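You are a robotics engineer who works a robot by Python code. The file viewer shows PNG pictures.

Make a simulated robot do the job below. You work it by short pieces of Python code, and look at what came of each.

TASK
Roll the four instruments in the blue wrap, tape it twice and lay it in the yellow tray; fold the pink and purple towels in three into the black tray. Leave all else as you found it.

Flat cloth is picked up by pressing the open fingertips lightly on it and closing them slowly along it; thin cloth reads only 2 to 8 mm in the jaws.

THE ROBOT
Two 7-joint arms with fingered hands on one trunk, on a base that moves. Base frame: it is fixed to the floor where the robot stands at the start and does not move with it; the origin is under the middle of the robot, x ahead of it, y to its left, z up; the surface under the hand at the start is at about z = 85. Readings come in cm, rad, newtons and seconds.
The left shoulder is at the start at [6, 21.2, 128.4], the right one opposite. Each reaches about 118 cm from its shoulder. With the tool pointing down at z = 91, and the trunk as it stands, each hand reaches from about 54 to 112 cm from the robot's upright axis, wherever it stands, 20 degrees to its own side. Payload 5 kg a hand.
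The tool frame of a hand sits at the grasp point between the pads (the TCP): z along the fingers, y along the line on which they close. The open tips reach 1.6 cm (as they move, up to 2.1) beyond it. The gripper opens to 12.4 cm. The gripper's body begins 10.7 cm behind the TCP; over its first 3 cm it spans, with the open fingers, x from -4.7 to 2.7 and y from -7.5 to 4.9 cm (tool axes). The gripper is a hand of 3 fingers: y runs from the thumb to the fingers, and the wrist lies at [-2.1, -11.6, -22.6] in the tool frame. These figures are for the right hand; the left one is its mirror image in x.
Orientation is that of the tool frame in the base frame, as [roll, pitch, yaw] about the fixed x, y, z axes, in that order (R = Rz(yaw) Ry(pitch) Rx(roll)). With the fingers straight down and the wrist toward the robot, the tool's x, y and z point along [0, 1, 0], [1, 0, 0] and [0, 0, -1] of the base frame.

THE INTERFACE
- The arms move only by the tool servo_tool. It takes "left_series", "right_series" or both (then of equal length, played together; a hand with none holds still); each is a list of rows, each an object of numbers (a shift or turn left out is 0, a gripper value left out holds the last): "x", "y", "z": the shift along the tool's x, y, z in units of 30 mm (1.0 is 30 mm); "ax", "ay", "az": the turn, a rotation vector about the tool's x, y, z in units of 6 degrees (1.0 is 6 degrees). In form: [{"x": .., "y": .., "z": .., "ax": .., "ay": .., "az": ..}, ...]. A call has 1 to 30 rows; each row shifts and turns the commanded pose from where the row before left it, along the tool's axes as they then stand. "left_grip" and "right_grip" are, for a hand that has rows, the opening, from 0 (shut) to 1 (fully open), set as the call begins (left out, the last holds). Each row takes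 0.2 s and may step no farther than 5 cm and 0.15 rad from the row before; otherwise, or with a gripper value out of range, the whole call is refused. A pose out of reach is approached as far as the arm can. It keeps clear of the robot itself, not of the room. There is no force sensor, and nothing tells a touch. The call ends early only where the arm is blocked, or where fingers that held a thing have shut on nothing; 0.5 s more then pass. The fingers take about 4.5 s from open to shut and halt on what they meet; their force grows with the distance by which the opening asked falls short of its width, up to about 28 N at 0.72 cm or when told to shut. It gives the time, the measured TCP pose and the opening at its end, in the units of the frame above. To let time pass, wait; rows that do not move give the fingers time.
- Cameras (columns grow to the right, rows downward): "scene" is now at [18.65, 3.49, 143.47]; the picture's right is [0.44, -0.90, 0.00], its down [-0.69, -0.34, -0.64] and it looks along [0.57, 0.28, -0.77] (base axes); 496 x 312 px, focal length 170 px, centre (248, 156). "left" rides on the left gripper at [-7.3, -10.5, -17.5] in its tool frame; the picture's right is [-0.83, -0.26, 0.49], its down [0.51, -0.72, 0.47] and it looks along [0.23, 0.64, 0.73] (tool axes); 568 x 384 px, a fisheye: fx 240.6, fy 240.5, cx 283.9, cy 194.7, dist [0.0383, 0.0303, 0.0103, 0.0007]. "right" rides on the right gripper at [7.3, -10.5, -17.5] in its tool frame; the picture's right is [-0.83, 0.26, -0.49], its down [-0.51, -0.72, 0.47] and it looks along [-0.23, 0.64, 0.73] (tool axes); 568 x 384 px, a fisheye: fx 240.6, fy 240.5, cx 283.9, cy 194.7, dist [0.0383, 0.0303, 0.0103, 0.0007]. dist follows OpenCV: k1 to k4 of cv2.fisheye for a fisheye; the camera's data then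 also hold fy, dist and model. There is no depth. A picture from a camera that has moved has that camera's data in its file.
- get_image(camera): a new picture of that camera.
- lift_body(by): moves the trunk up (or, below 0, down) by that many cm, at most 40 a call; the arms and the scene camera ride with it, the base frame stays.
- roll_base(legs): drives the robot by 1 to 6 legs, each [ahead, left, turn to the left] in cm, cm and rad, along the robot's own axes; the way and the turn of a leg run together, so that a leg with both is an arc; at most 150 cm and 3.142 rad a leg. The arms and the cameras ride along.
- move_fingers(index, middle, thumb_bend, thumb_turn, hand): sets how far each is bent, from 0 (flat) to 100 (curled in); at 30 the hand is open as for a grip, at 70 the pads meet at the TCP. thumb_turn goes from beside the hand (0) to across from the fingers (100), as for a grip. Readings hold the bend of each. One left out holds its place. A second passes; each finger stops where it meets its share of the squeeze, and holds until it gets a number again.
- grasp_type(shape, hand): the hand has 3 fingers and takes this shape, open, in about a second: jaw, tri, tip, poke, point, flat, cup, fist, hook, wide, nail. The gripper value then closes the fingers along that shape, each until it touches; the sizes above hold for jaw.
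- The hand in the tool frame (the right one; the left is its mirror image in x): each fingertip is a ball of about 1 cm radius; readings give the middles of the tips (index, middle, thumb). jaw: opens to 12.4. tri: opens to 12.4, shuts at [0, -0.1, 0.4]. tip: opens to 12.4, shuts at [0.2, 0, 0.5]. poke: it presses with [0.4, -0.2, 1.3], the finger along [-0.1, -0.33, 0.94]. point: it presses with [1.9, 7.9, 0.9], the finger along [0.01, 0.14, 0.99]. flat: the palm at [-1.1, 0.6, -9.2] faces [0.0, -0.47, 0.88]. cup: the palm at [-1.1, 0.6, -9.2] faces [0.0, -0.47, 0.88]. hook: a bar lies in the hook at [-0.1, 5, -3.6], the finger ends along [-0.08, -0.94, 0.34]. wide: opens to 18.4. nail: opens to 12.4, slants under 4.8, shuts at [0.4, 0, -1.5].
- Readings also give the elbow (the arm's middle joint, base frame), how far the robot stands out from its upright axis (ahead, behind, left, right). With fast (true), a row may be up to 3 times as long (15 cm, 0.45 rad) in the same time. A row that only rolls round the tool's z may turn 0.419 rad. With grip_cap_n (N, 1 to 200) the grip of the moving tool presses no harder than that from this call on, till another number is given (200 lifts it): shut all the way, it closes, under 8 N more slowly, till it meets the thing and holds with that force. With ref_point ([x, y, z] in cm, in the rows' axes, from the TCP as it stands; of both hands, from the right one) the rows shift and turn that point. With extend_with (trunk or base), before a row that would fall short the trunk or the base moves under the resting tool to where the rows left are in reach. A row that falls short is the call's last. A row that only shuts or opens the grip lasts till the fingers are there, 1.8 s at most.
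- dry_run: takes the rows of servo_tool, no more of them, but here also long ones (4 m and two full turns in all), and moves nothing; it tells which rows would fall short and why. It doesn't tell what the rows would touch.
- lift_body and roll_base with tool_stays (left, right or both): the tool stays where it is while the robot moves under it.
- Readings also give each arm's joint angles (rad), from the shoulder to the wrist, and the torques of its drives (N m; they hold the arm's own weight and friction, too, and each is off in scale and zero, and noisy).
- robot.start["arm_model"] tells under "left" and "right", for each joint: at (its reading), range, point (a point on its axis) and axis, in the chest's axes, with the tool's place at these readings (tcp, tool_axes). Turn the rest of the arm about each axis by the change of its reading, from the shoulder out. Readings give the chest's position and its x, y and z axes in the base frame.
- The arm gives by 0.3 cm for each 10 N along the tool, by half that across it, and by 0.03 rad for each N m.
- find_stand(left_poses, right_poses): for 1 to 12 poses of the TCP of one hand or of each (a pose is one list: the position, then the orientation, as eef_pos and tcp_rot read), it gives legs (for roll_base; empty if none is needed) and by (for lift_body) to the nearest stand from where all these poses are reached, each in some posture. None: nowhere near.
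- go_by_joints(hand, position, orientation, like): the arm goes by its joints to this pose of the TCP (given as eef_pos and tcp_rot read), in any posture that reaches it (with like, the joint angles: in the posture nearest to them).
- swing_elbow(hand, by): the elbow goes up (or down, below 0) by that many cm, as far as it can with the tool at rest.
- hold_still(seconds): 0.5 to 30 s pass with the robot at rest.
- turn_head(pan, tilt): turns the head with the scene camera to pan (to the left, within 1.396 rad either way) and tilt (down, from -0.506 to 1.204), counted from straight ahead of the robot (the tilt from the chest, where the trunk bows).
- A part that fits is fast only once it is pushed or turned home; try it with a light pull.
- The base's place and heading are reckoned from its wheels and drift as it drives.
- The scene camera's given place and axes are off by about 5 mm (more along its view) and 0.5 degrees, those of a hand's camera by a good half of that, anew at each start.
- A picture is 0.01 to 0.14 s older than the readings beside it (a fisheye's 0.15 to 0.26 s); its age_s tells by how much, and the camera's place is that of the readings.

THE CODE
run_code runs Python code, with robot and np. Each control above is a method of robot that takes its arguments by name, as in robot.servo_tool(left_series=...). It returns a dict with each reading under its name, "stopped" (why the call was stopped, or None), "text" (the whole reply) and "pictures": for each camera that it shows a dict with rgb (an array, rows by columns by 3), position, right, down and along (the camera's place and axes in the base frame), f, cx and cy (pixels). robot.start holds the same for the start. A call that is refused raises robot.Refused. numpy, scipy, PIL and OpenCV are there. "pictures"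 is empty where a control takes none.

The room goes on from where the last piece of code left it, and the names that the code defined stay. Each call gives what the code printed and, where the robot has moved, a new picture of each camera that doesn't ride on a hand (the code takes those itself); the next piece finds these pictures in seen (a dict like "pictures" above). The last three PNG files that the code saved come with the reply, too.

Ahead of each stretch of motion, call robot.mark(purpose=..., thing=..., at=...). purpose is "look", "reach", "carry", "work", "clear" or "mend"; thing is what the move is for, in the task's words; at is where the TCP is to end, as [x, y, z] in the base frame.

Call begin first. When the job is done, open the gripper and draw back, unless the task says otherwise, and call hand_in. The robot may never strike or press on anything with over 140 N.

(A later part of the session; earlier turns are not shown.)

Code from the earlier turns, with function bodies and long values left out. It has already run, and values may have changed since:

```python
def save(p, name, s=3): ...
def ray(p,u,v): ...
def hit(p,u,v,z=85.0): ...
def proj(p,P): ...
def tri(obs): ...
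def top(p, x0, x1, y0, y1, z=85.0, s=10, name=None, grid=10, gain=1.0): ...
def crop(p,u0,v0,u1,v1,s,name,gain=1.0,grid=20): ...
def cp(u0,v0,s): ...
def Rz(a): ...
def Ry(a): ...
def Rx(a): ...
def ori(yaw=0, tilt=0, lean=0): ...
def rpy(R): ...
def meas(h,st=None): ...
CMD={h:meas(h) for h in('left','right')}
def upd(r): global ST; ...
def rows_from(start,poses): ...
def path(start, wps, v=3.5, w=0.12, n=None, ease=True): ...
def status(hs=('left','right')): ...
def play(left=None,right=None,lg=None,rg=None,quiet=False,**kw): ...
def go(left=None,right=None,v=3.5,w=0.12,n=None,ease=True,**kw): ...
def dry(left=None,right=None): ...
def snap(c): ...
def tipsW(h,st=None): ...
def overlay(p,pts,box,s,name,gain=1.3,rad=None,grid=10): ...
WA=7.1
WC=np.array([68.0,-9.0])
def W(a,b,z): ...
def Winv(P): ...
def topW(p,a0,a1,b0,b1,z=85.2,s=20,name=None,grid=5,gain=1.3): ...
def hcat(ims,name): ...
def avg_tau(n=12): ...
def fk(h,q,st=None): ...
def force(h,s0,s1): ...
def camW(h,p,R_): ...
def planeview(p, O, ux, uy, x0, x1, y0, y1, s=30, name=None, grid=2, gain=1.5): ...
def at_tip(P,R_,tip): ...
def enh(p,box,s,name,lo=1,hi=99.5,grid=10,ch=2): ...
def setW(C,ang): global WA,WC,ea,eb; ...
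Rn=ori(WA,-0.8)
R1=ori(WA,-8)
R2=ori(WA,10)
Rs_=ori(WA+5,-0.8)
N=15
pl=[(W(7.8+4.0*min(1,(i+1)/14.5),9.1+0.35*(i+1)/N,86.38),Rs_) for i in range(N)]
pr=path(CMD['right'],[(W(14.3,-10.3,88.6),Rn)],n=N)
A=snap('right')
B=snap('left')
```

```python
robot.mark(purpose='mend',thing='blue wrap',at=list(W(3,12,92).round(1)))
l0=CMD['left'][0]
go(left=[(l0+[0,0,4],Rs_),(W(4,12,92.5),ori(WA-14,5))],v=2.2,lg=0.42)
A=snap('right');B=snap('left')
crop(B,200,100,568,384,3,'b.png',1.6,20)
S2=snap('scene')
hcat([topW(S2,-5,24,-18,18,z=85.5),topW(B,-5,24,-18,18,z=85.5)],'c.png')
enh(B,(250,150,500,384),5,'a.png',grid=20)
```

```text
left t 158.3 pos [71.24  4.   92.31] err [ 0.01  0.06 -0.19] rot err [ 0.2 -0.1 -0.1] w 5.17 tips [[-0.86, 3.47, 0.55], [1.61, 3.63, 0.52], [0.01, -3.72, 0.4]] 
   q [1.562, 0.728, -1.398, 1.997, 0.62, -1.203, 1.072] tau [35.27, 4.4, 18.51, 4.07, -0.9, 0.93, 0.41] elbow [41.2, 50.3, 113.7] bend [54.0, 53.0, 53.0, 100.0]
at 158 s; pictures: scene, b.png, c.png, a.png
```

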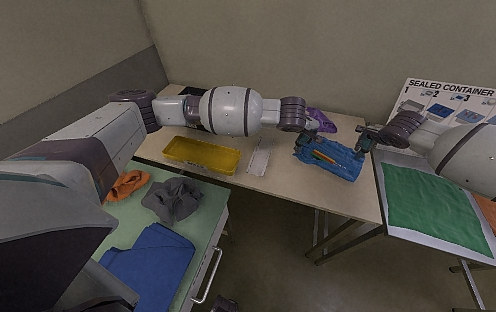

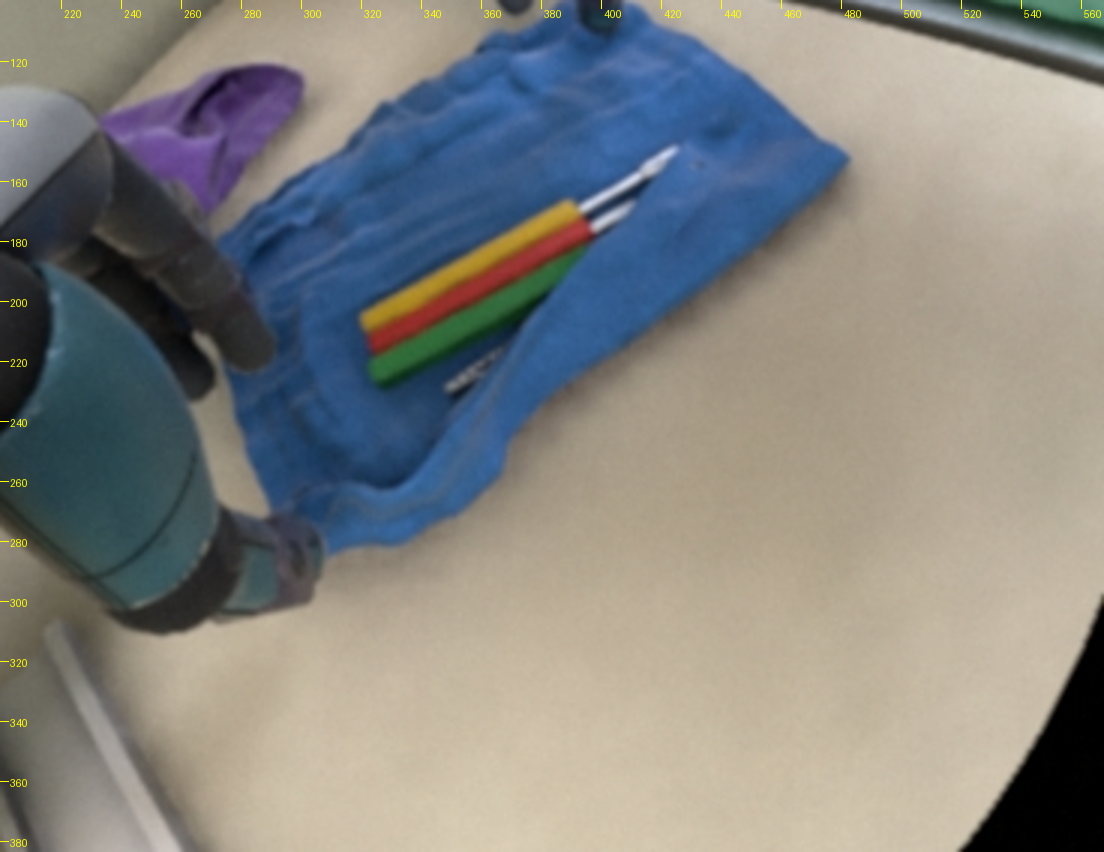

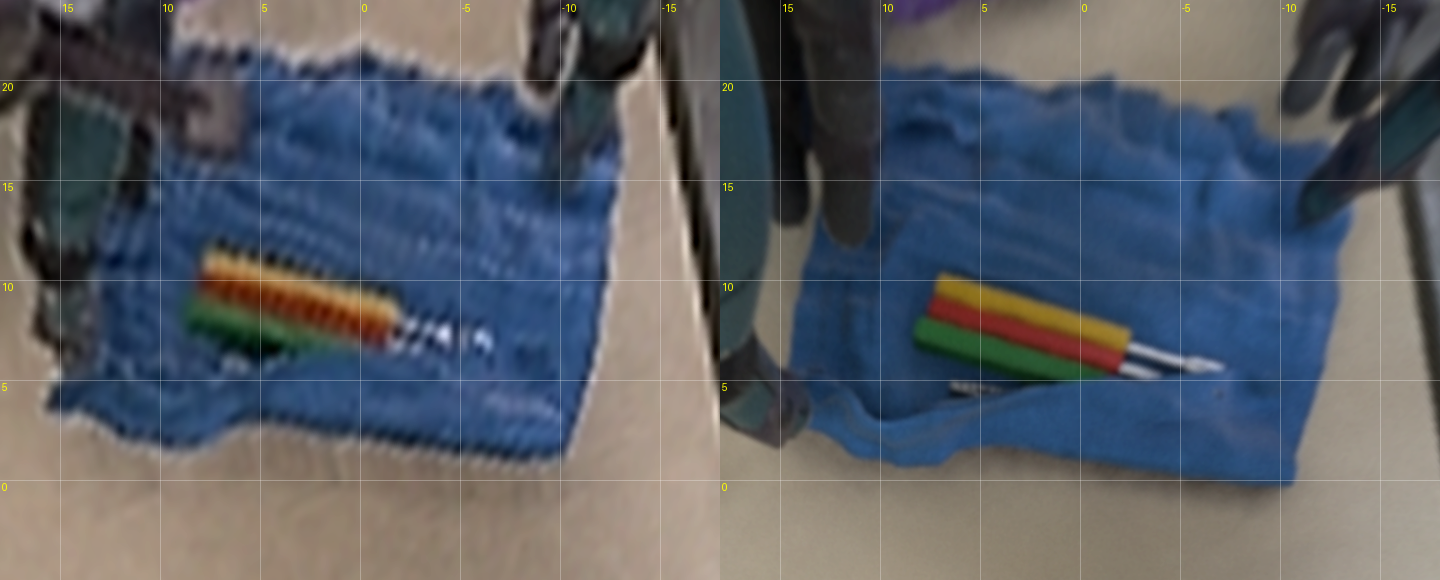

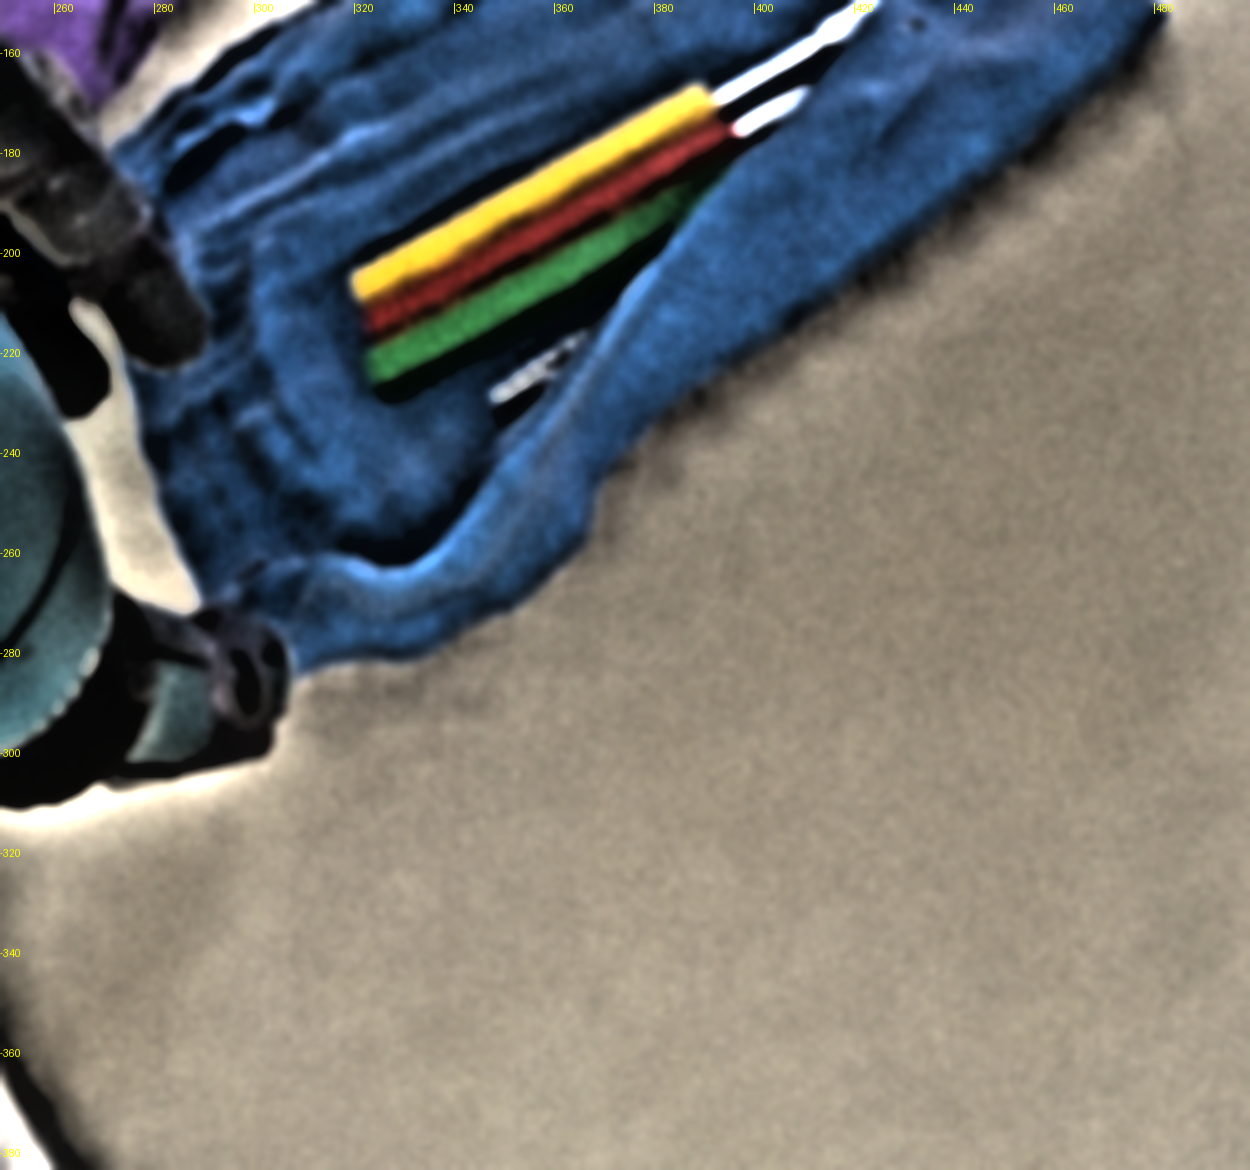

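```python
Rl=ori(WA-10,0)
g=W(2.0,9.8,87.15)
robot.mark(purpose='mend',thing='blue wrap',at=list(g.round(1)))
go(left=[(g+[0,0,2],Rl),(g,Rl)],v=1.8,lg=0.27,quiet=True)
play(left=[CMD['left']]*2,lg=0,grip_cap_n=14)
B=snap('left');crop(B,220,130,480,384,4,'a.png',1.6,20)
go(left=[(W(3.5,9.8,89),Rl),(W(6.5,9.9,89.4),ori(WA-12,-5))],v=1.3)
A=snap('right');B=snap('left')
crop(B,220,130,480,384,4,'b.png',1.6,20);crop(A,0,100,300,384,4,'c.png',1.5,20)
```

```text
left t 162.0 pos [69.22  1.85 87.05] err [ 0.05  0.05 -0.1 ] rot err [0.1 0.  0. ] w 0.0 tips [[-0.86, 0.18, 0.4], [1.46, 0.26, 0.53], [0.17, -1.23, 0.33]] 
   q [1.515, 0.656, -1.431, 1.953, 0.599, -1.276, 1.155] tau [35.43, 3.44, 18.48, 5.55, -0.79, 0.26, 0.11] elbow [42.21, 47.49, 111.0] bend [70.0, 71.0, 70.0, 100.0]
left t 164.2 pos [73.77  1.82 89.19] err [ 0.1   0.06 -0.21] rot err [ 0.   0.2 -0.2] w 0.0 tips [[-0.86, 0.01, 0.39], [1.56, 0.34, 0.5], [0.33, -1.26, 0.41]] 
   q [1.585, 0.604, -1.407, 1.798, 0.792, -1.258, 0.993] tau [38.41, 4.1, 19.0, 5.36, -0.77, 0.59, 0.18] elbow [44.49, 45.4, 113.3] bend [71.0, 71.0, 70.0, 100.0]
at 165 s; pictures: scene, a.png, b.png, c.png
```

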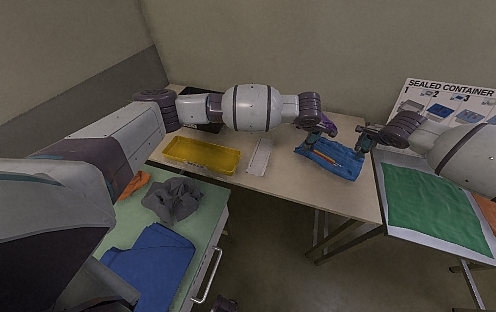

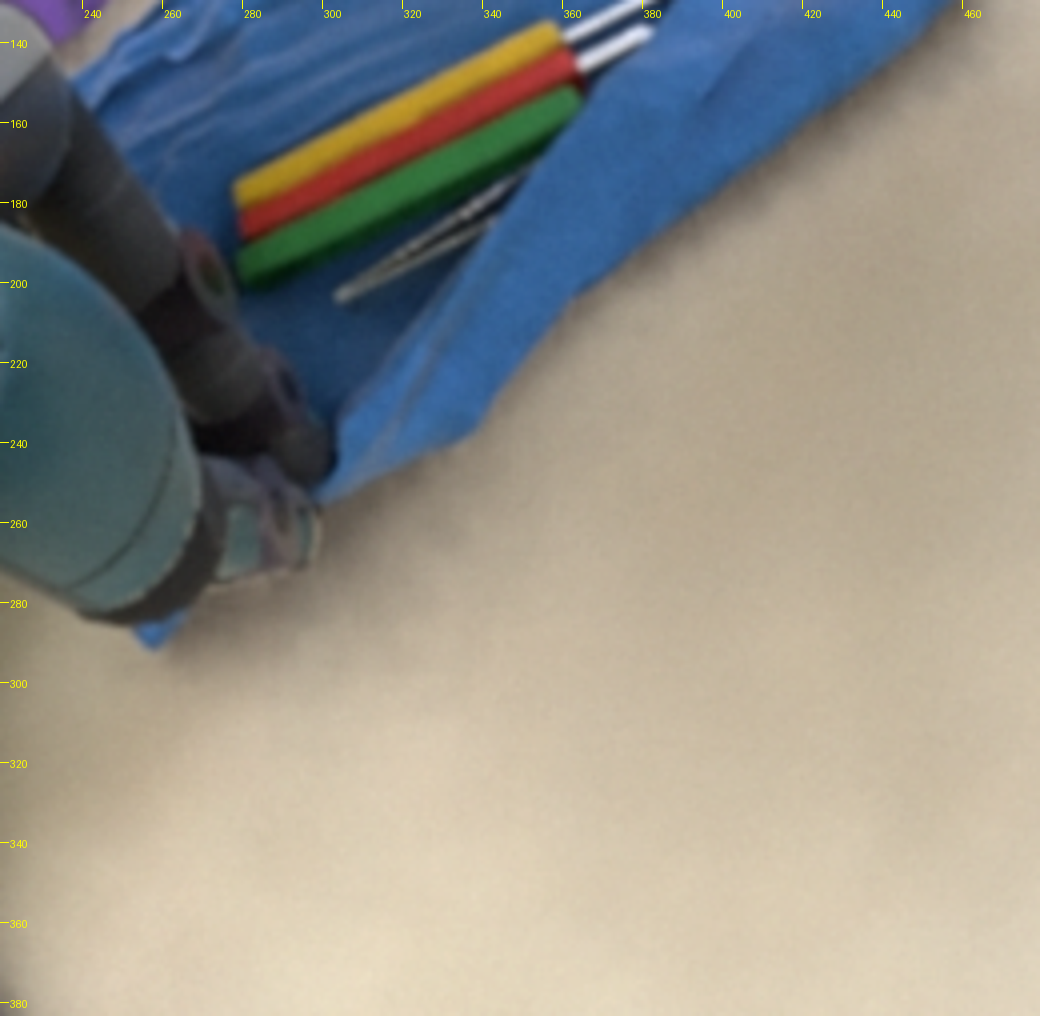

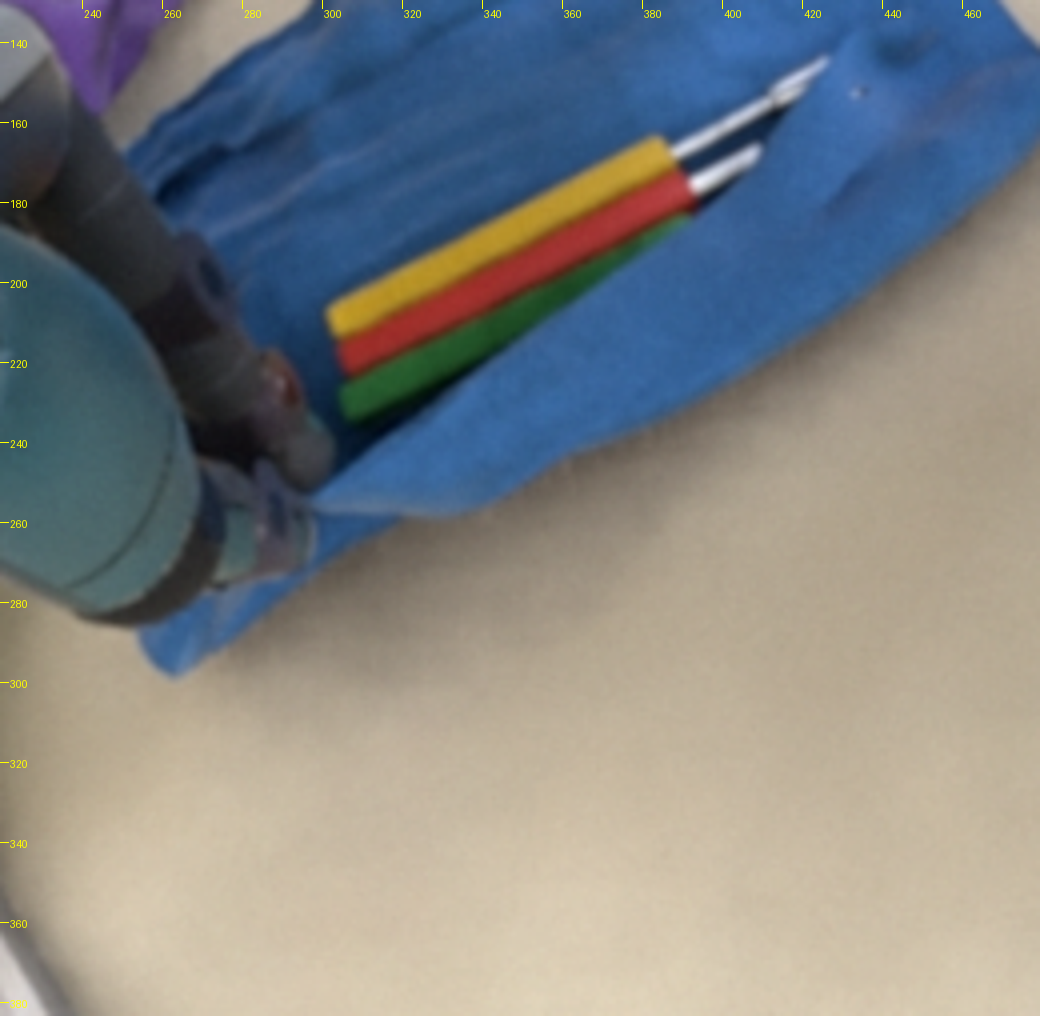

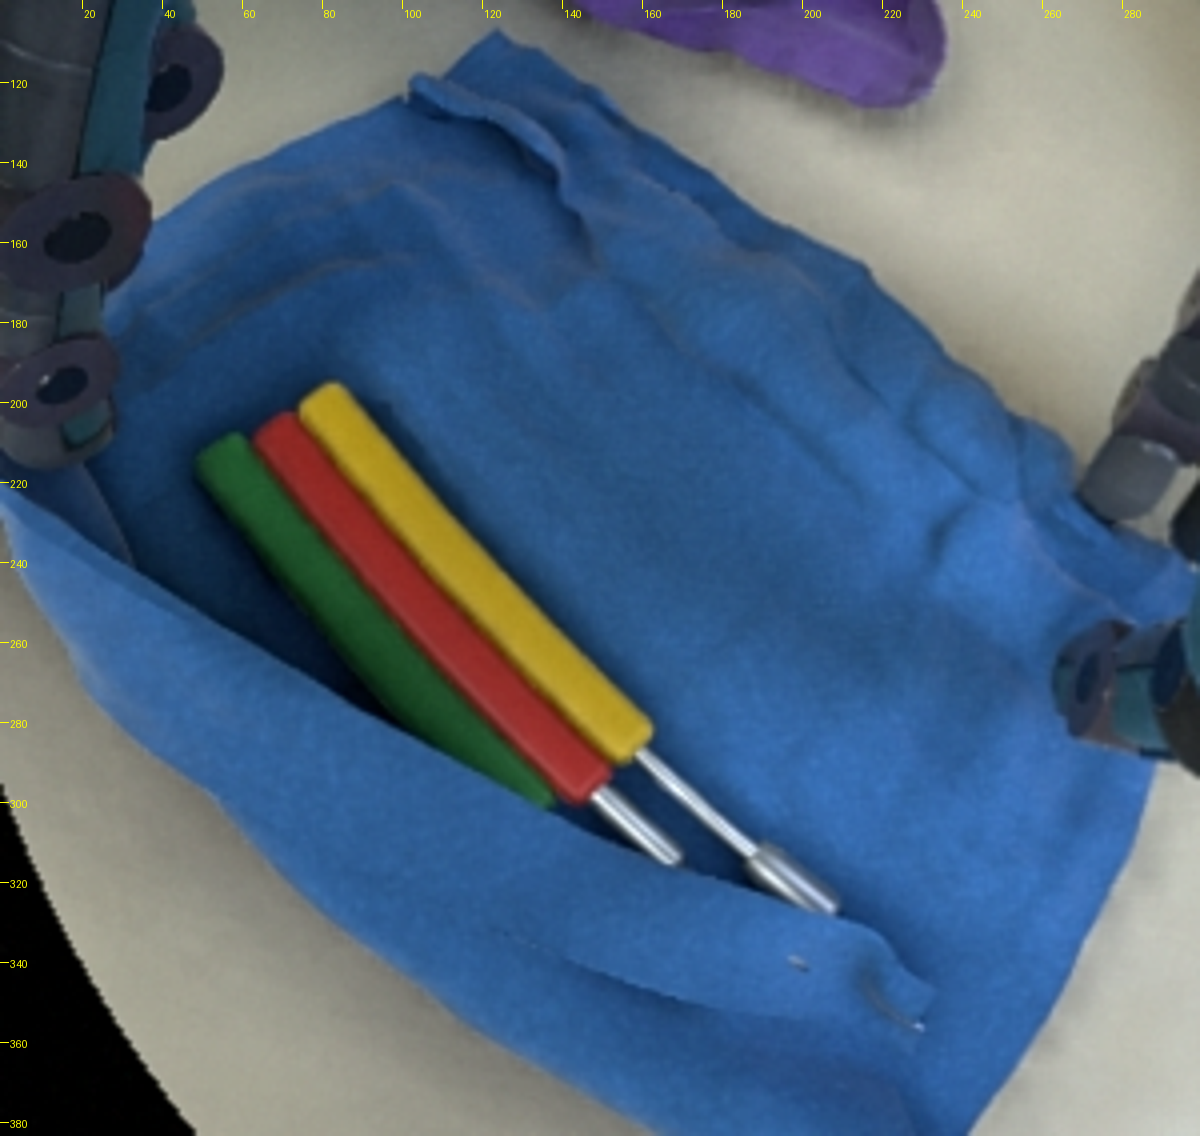

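```python
Rl2=ori(WA-13,-6)
go(left=[(W(9.0,9.8,88.8),Rl2),(W(10.8,9.6,87.5),Rl2)],v=1.2)
A=snap('right');B=snap('left')
crop(B,220,130,480,384,4,'b.png',1.6,20);crop(A,0,100,300,384,4,'c.png',1.5,20)
hcat([topW(A,-3,24,-18,18,z=85.8),topW(B,-3,24,-18,18,z=85.8)],'a.png')
```

```text
left t 169.5 pos [78.05  1.39 87.31] err [ 0.09  0.07 -0.19] rot err [ 0.1  0.1 -0. ] w 0.0 tips [[-0.86, 0.01, 0.39], [1.56, 0.34, 0.5], [0.33, -1.26, 0.41]] 
   q [1.59, 0.546, -1.412, 1.646, 0.827, -1.194, 0.904] tau [40.36, 2.0, 17.96, 4.83, -0.71, 0.66, 0.12] elbow [45.8, 42.99, 113.01] bend [71.0, 71.0, 70.0, 100.0]
at 170 s; pictures: scene, b.png, c.png, a.png
```

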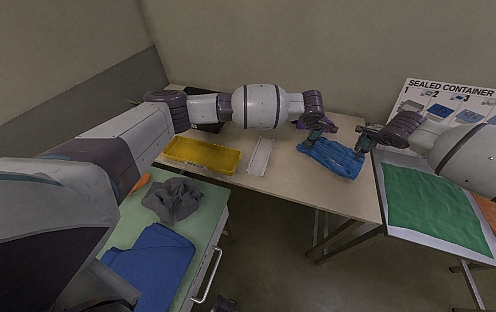

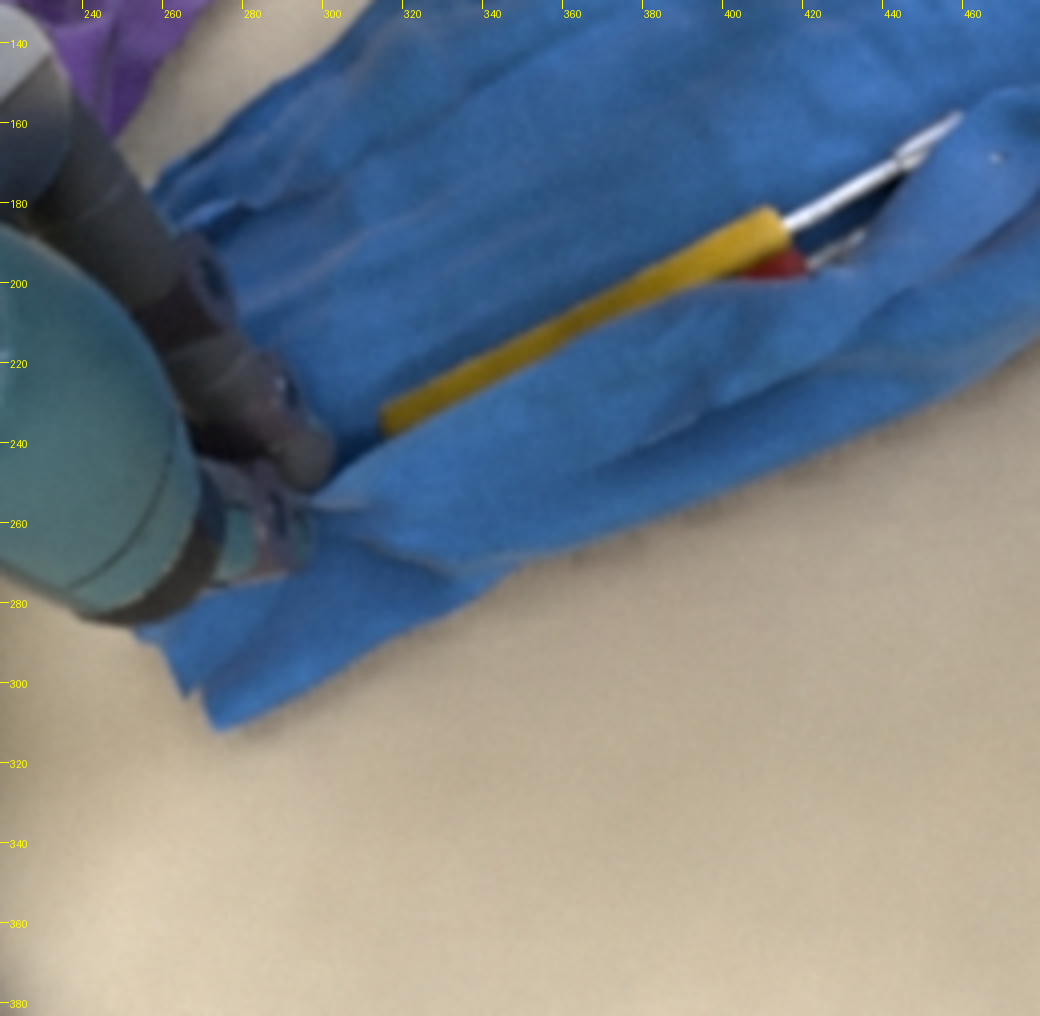

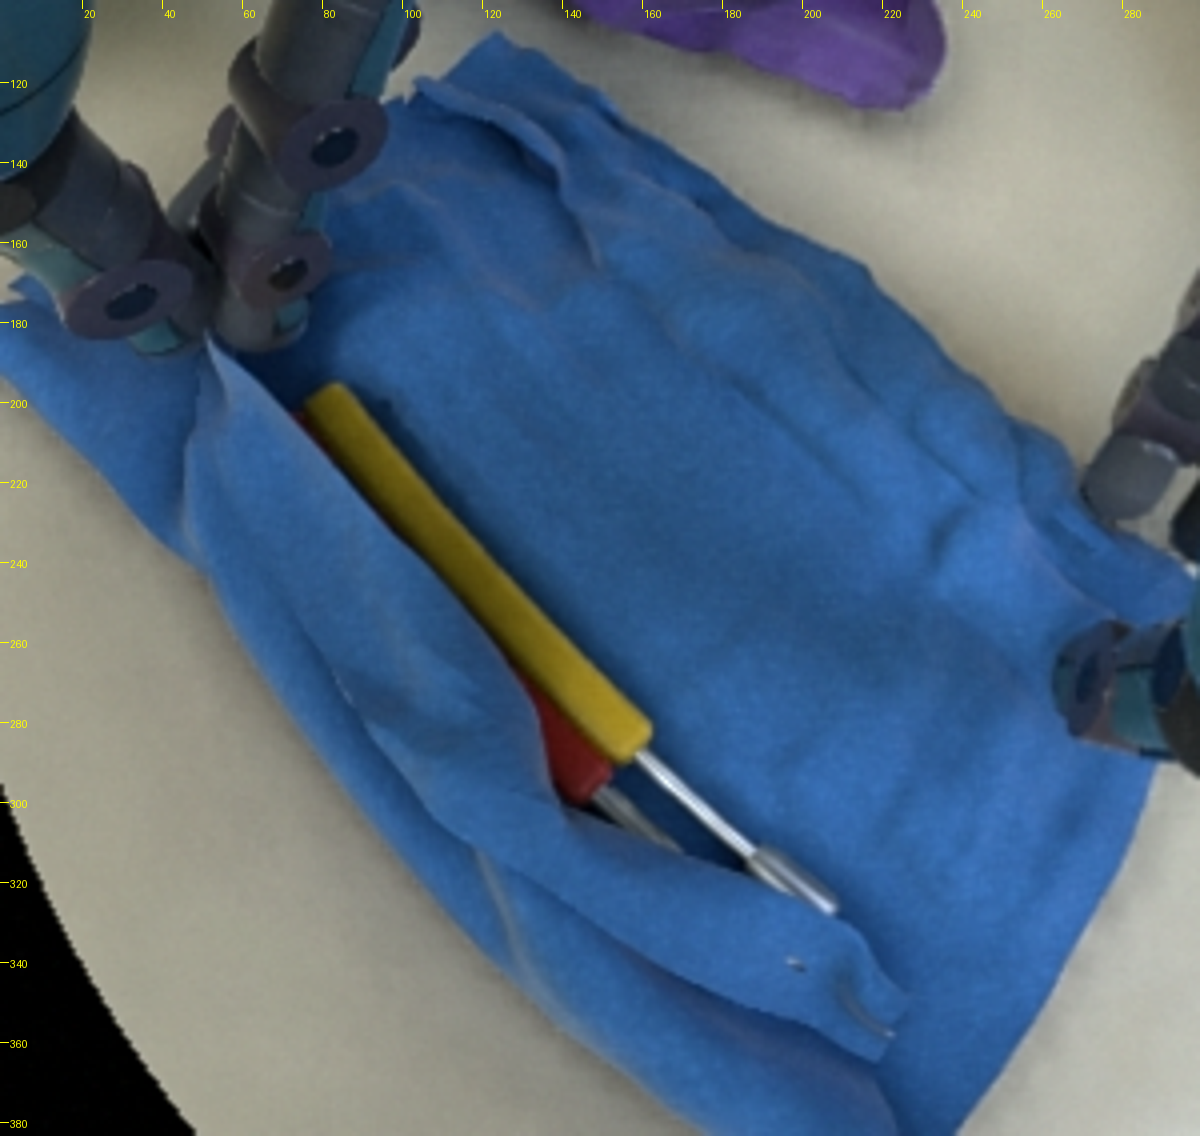

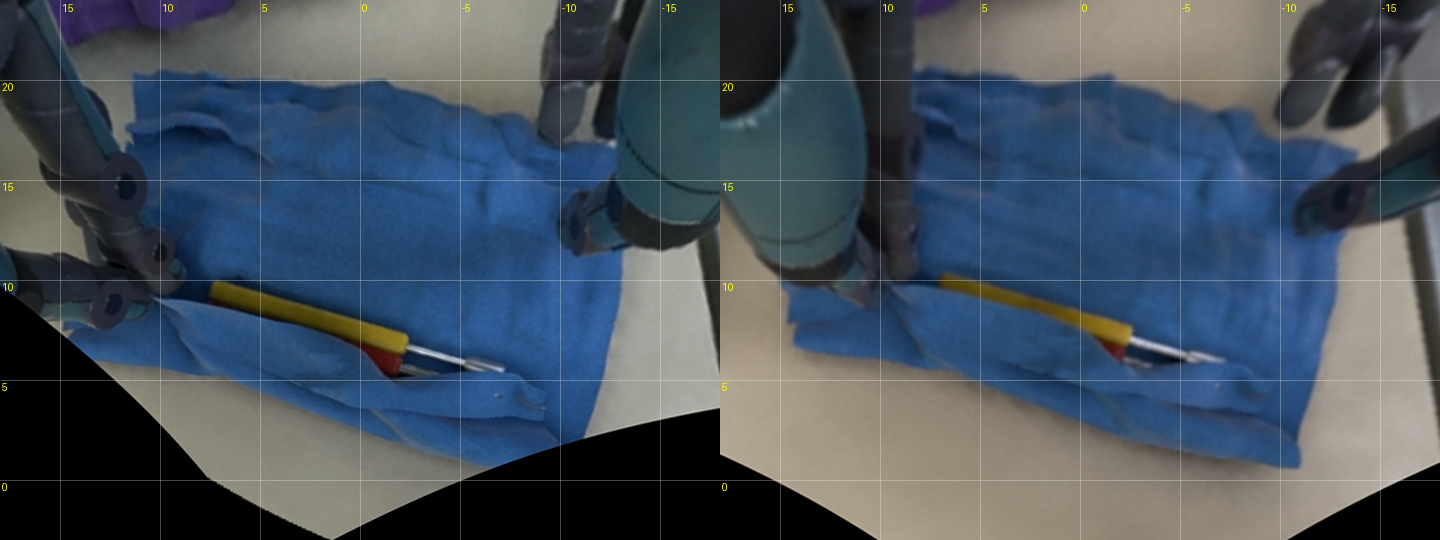

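```python
status()
S=snap('scene'); L=snap('left'); R=snap('right')
save(S,'s.png',2); save(L,'l.png',2); save(R,'r.png',2)
import inspect
```

```text
left t 169.5 pos [78.05  1.39 87.31] err [ 0.09  0.07 -0.19] rot err [ 0.1  0.1 -0. ] w 0.0 tips [[-0.86, 0.01, 0.39], [1.56, 0.34, 0.5], [0.33, -1.26, 0.41]] 
   q [1.59, 0.546, -1.412, 1.646, 0.827, -1.194, 0.904] tau [40.36, 2.0, 17.96, 4.83, -0.71, 0.66, 0.12] elbow [45.8, 42.99, 113.01] bend [71.0, 71.0, 70.0, 100.0]
right t 169.5 pos [ 80.98 -18.68  88.6 ] err [ 0.15 -0.    0.  ] rot err [ 0.1 -0.1 -0.2] w 2.64 tips [[0.9, 2.29, 0.55], [-1.53, 2.32, 0.46], [-0.04, -2.46, 0.4]] 
   q [1.805, 0.796, -1.705, 1.709, 0.813, -1.033, 1.21] tau [44.36, 0.64, 19.75, 1.89, -1.29, 0.55, 0.31] elbow [41.39, -52.91, 122.0] bend [61.0, 61.0, 62.0, 100.0]
at 174 s; pictures: s.png, l.png, r.png
```

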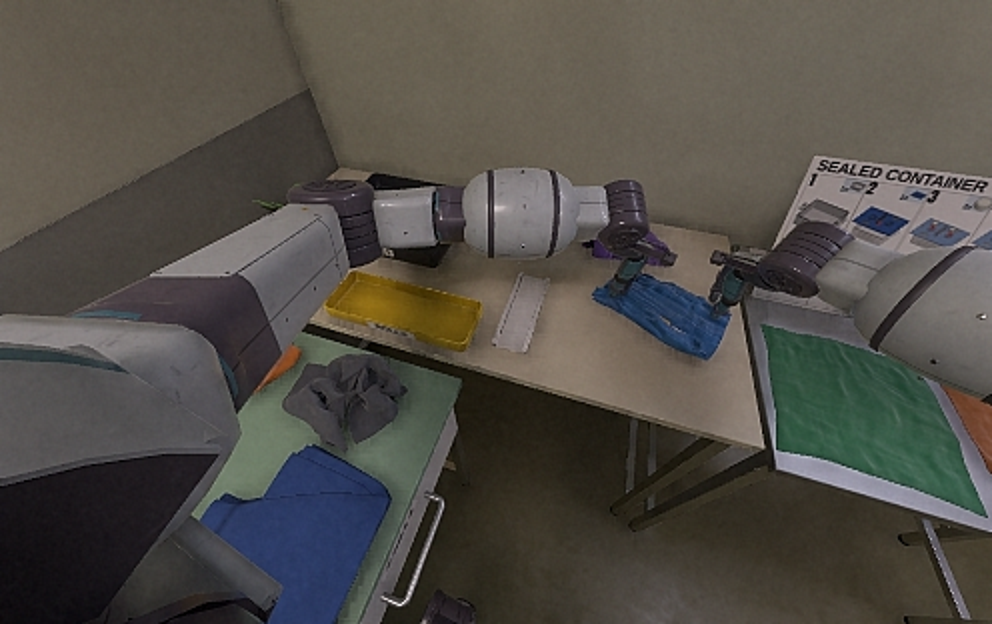

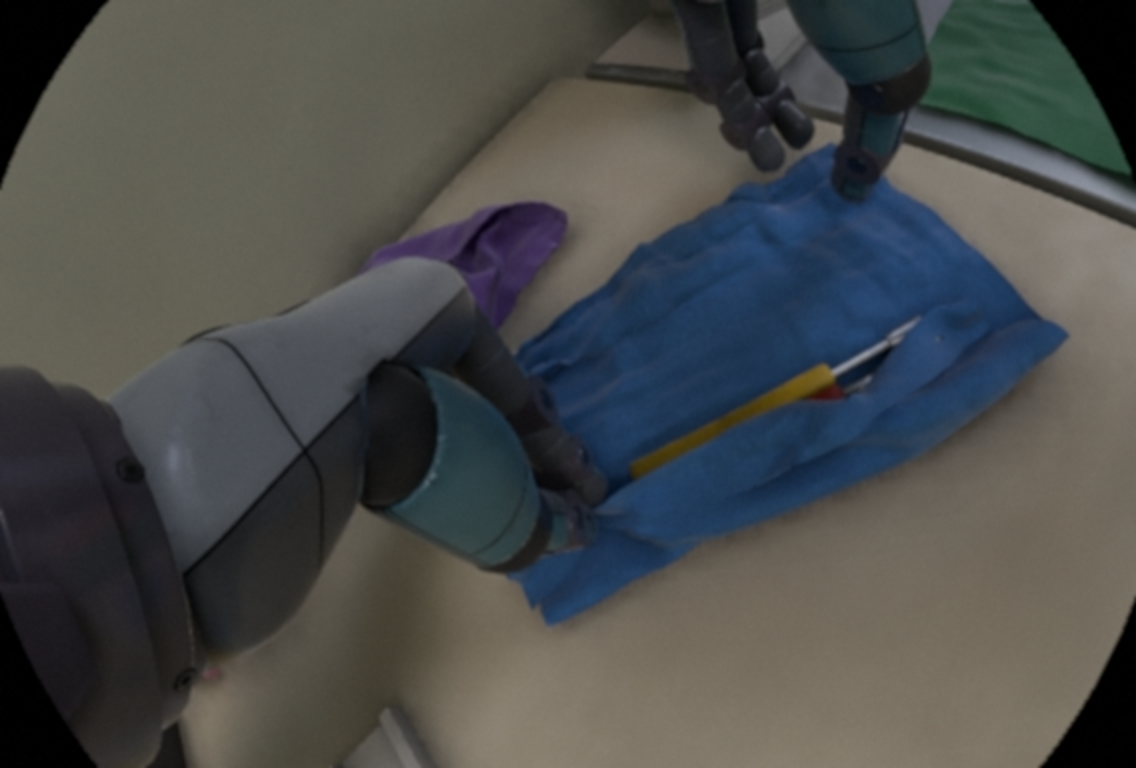

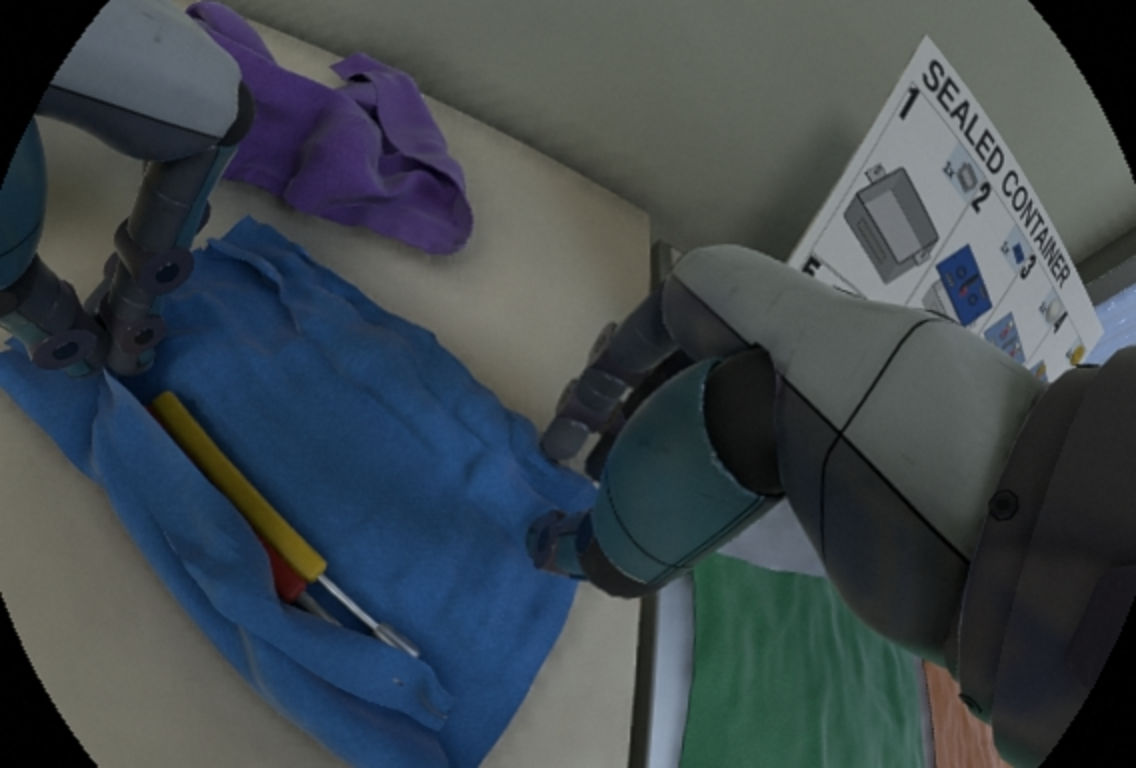

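```python
hcat([topW(L,-3,24,-17,17,85.3,18),topW(R,-3,24,-17,17,85.3,18)],'t.png')
enh(R,(0,160,290,384),4,'r.png',grid=20)
enh(L,(240,60,550,330),4,'l.png',grid=20)
```

```text
at 174 s; pictures: t.png, r.png, l.png
```

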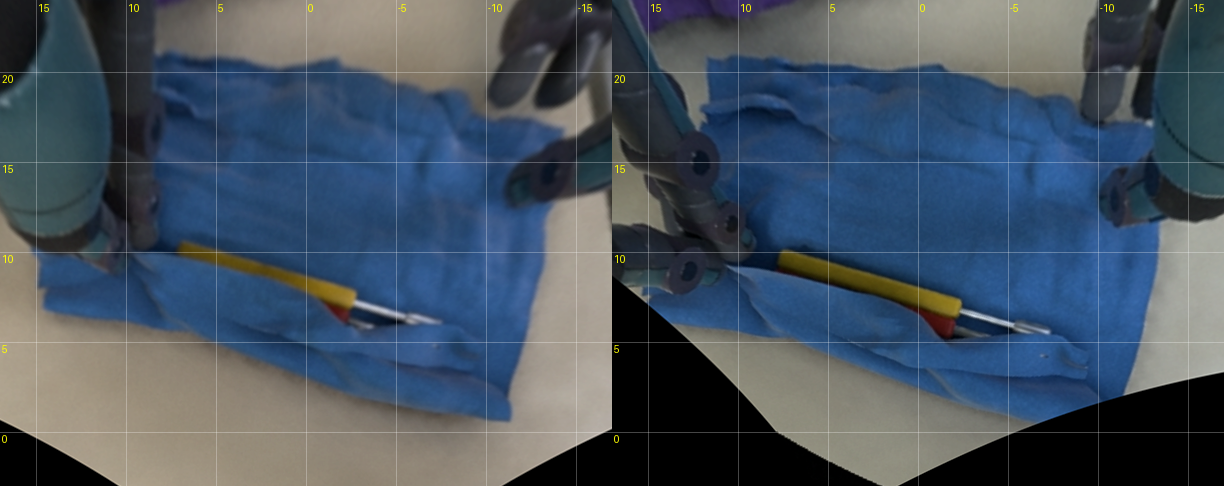

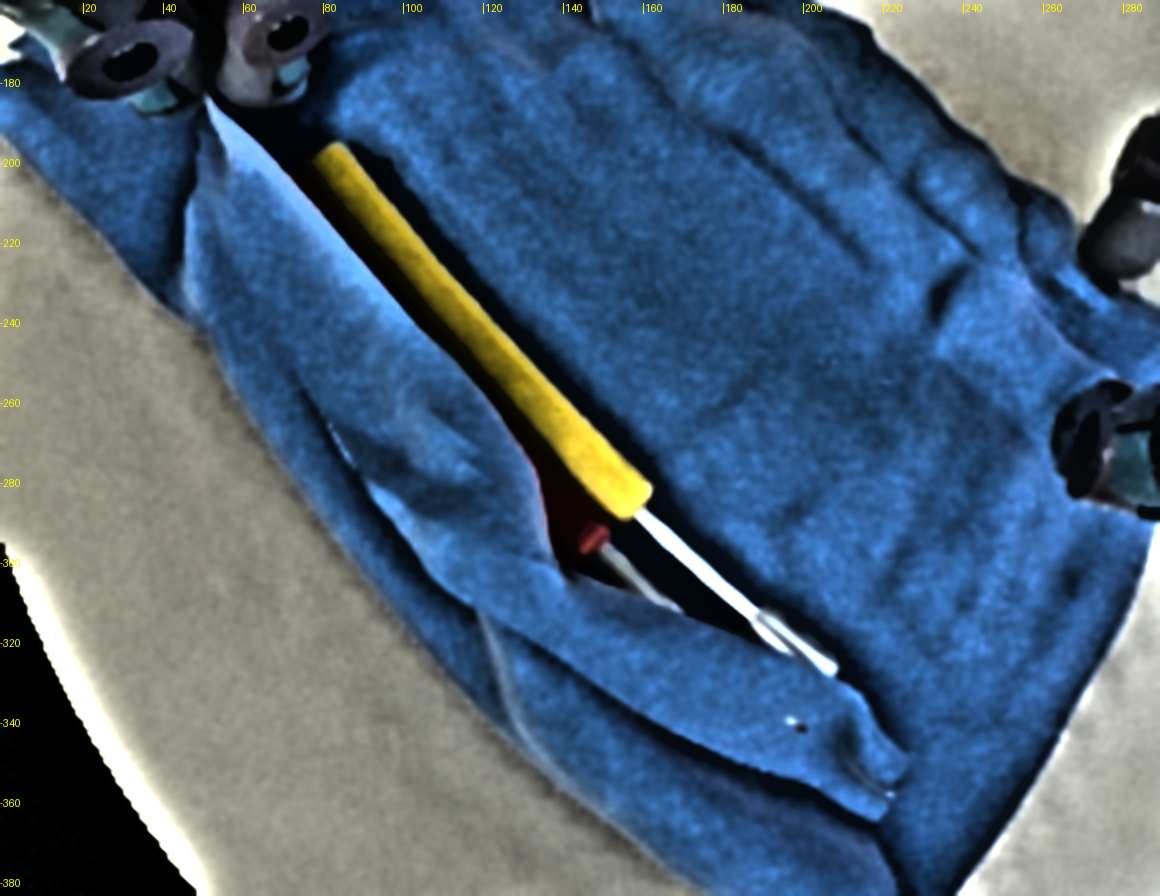

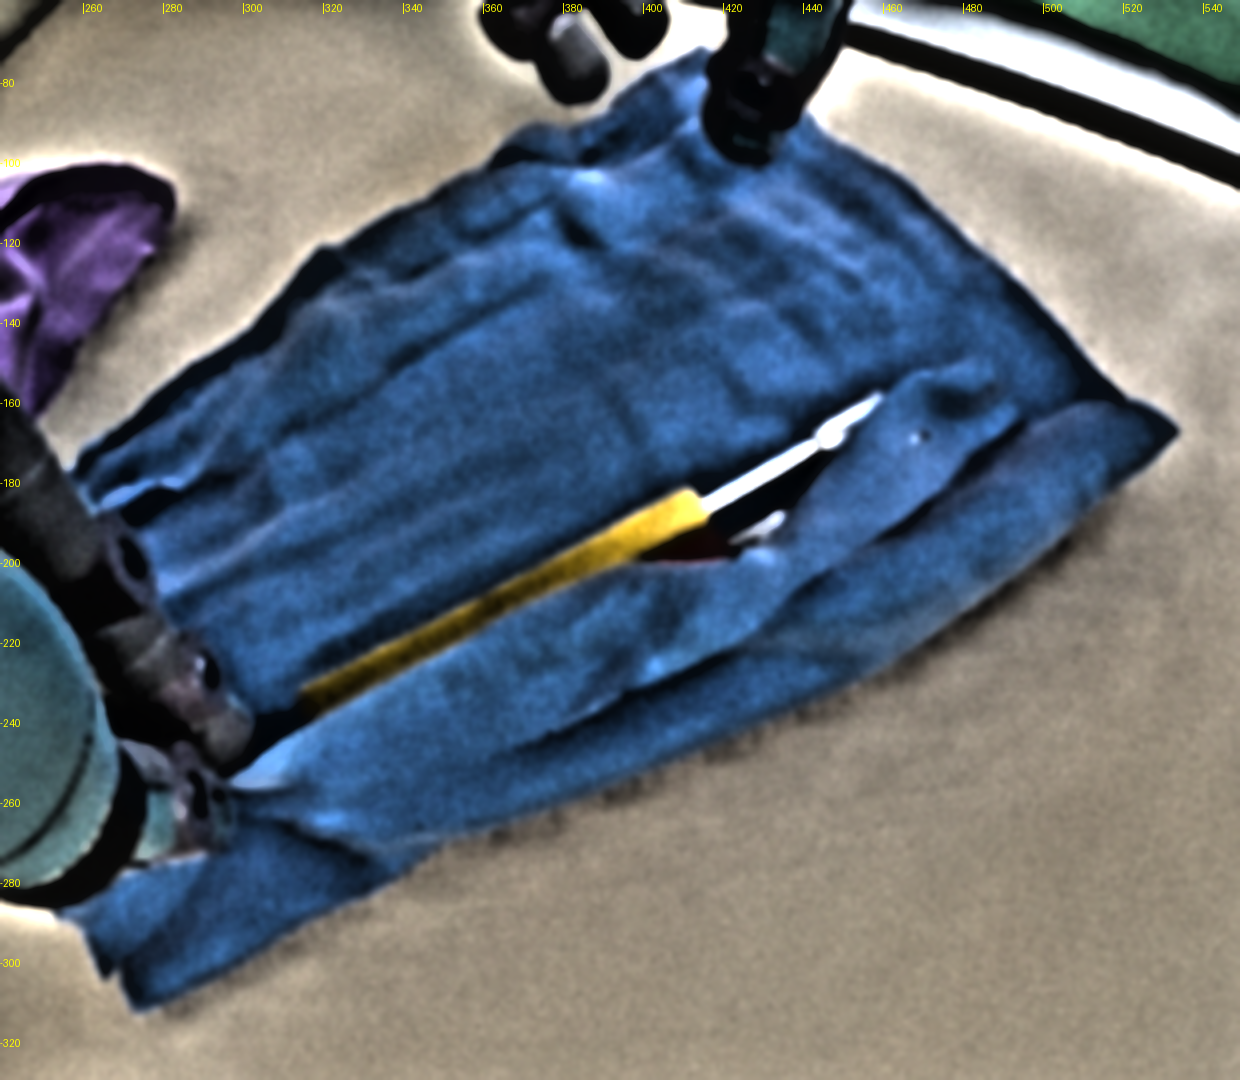

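```python
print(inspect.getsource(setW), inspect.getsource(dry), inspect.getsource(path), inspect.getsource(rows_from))
O=W(8.0,0.5,0)[:2]
setW(O,-15.3)
print(WC,WA,Winv(CMD['left'][0]),Winv(CMD['right'][0]))
hcat([topW(L,-8,16,-16,17,85.3,18),topW(R,-8,16,-16,17,85.3,18)],'t.png')
for yl,yr in((-100,80),(-85,65),(-70,50)):
    print(yl,yr)
    dry(left=[(W(8.4,10.4,90),ori(yl,-.8)),(W(8.4,10.4,86.3),ori(yl,-.8)),(W(-8,10.4,86.5),ori(yl,-.8))],right=[(W(10.8,-8.8,89),ori(yr,-.8)),(W(10.8,-8.8,86.3),ori(yr,-.8)),(W(-8,-9.5,86.5),ori(yr,-.8))])
print({k:[np.round(j['range'],2) for j in robot.start['arm_model'][k]['joints']] for k in('left','right')} if 'joints' in robot.start['arm_model']['left'] else robot.start['arm_model']['left'])
```

```text
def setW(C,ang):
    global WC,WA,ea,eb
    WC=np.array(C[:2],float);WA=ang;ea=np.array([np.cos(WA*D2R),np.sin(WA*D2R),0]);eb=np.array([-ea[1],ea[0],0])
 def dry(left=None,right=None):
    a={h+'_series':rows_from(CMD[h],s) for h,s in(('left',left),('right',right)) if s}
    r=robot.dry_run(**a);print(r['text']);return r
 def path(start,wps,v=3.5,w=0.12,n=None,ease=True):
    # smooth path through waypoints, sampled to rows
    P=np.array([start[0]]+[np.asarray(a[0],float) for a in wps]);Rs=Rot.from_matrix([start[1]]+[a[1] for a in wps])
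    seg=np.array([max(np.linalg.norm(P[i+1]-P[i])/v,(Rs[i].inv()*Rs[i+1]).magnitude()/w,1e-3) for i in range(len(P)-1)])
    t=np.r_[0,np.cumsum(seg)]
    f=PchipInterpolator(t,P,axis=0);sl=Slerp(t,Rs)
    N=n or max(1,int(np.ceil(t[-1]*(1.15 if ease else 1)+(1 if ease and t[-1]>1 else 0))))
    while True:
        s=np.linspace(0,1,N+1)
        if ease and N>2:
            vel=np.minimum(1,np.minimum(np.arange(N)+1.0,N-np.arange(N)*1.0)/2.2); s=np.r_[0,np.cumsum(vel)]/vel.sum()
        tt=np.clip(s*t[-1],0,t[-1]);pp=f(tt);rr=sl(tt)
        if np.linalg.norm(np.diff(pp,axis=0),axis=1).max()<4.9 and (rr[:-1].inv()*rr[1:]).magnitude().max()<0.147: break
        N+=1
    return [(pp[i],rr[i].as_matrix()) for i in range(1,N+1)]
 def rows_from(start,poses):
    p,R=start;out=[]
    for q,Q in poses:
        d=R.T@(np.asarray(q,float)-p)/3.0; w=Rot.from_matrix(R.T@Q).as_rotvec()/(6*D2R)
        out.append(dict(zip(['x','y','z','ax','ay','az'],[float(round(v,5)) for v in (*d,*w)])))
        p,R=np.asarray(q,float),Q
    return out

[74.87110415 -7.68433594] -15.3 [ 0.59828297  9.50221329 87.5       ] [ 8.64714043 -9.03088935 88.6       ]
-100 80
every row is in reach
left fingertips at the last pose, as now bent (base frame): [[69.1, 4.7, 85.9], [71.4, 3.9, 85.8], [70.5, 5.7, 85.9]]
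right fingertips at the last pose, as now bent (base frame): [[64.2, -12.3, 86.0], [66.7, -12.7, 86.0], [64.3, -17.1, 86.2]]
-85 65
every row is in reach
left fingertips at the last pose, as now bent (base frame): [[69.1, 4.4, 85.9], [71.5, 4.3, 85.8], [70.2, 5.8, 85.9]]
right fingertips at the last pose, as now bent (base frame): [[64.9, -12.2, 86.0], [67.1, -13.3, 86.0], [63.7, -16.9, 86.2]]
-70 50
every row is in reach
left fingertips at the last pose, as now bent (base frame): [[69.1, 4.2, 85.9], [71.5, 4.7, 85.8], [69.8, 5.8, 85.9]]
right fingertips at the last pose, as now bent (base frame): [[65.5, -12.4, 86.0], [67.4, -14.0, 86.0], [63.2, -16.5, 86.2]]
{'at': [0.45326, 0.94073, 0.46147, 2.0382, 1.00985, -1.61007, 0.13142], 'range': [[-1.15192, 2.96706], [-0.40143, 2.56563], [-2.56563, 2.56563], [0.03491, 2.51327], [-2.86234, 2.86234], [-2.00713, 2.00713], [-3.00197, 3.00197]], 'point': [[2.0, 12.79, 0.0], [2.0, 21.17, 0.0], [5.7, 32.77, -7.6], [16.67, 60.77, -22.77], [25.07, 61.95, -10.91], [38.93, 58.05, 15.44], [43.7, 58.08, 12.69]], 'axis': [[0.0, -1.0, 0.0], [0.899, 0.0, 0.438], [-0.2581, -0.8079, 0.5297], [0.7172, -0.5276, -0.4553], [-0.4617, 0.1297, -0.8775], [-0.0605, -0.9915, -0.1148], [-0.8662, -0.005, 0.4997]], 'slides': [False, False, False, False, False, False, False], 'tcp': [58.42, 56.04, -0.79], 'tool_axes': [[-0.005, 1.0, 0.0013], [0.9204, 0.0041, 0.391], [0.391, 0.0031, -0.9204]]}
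at 174 s; pictures: scene, t.png
```

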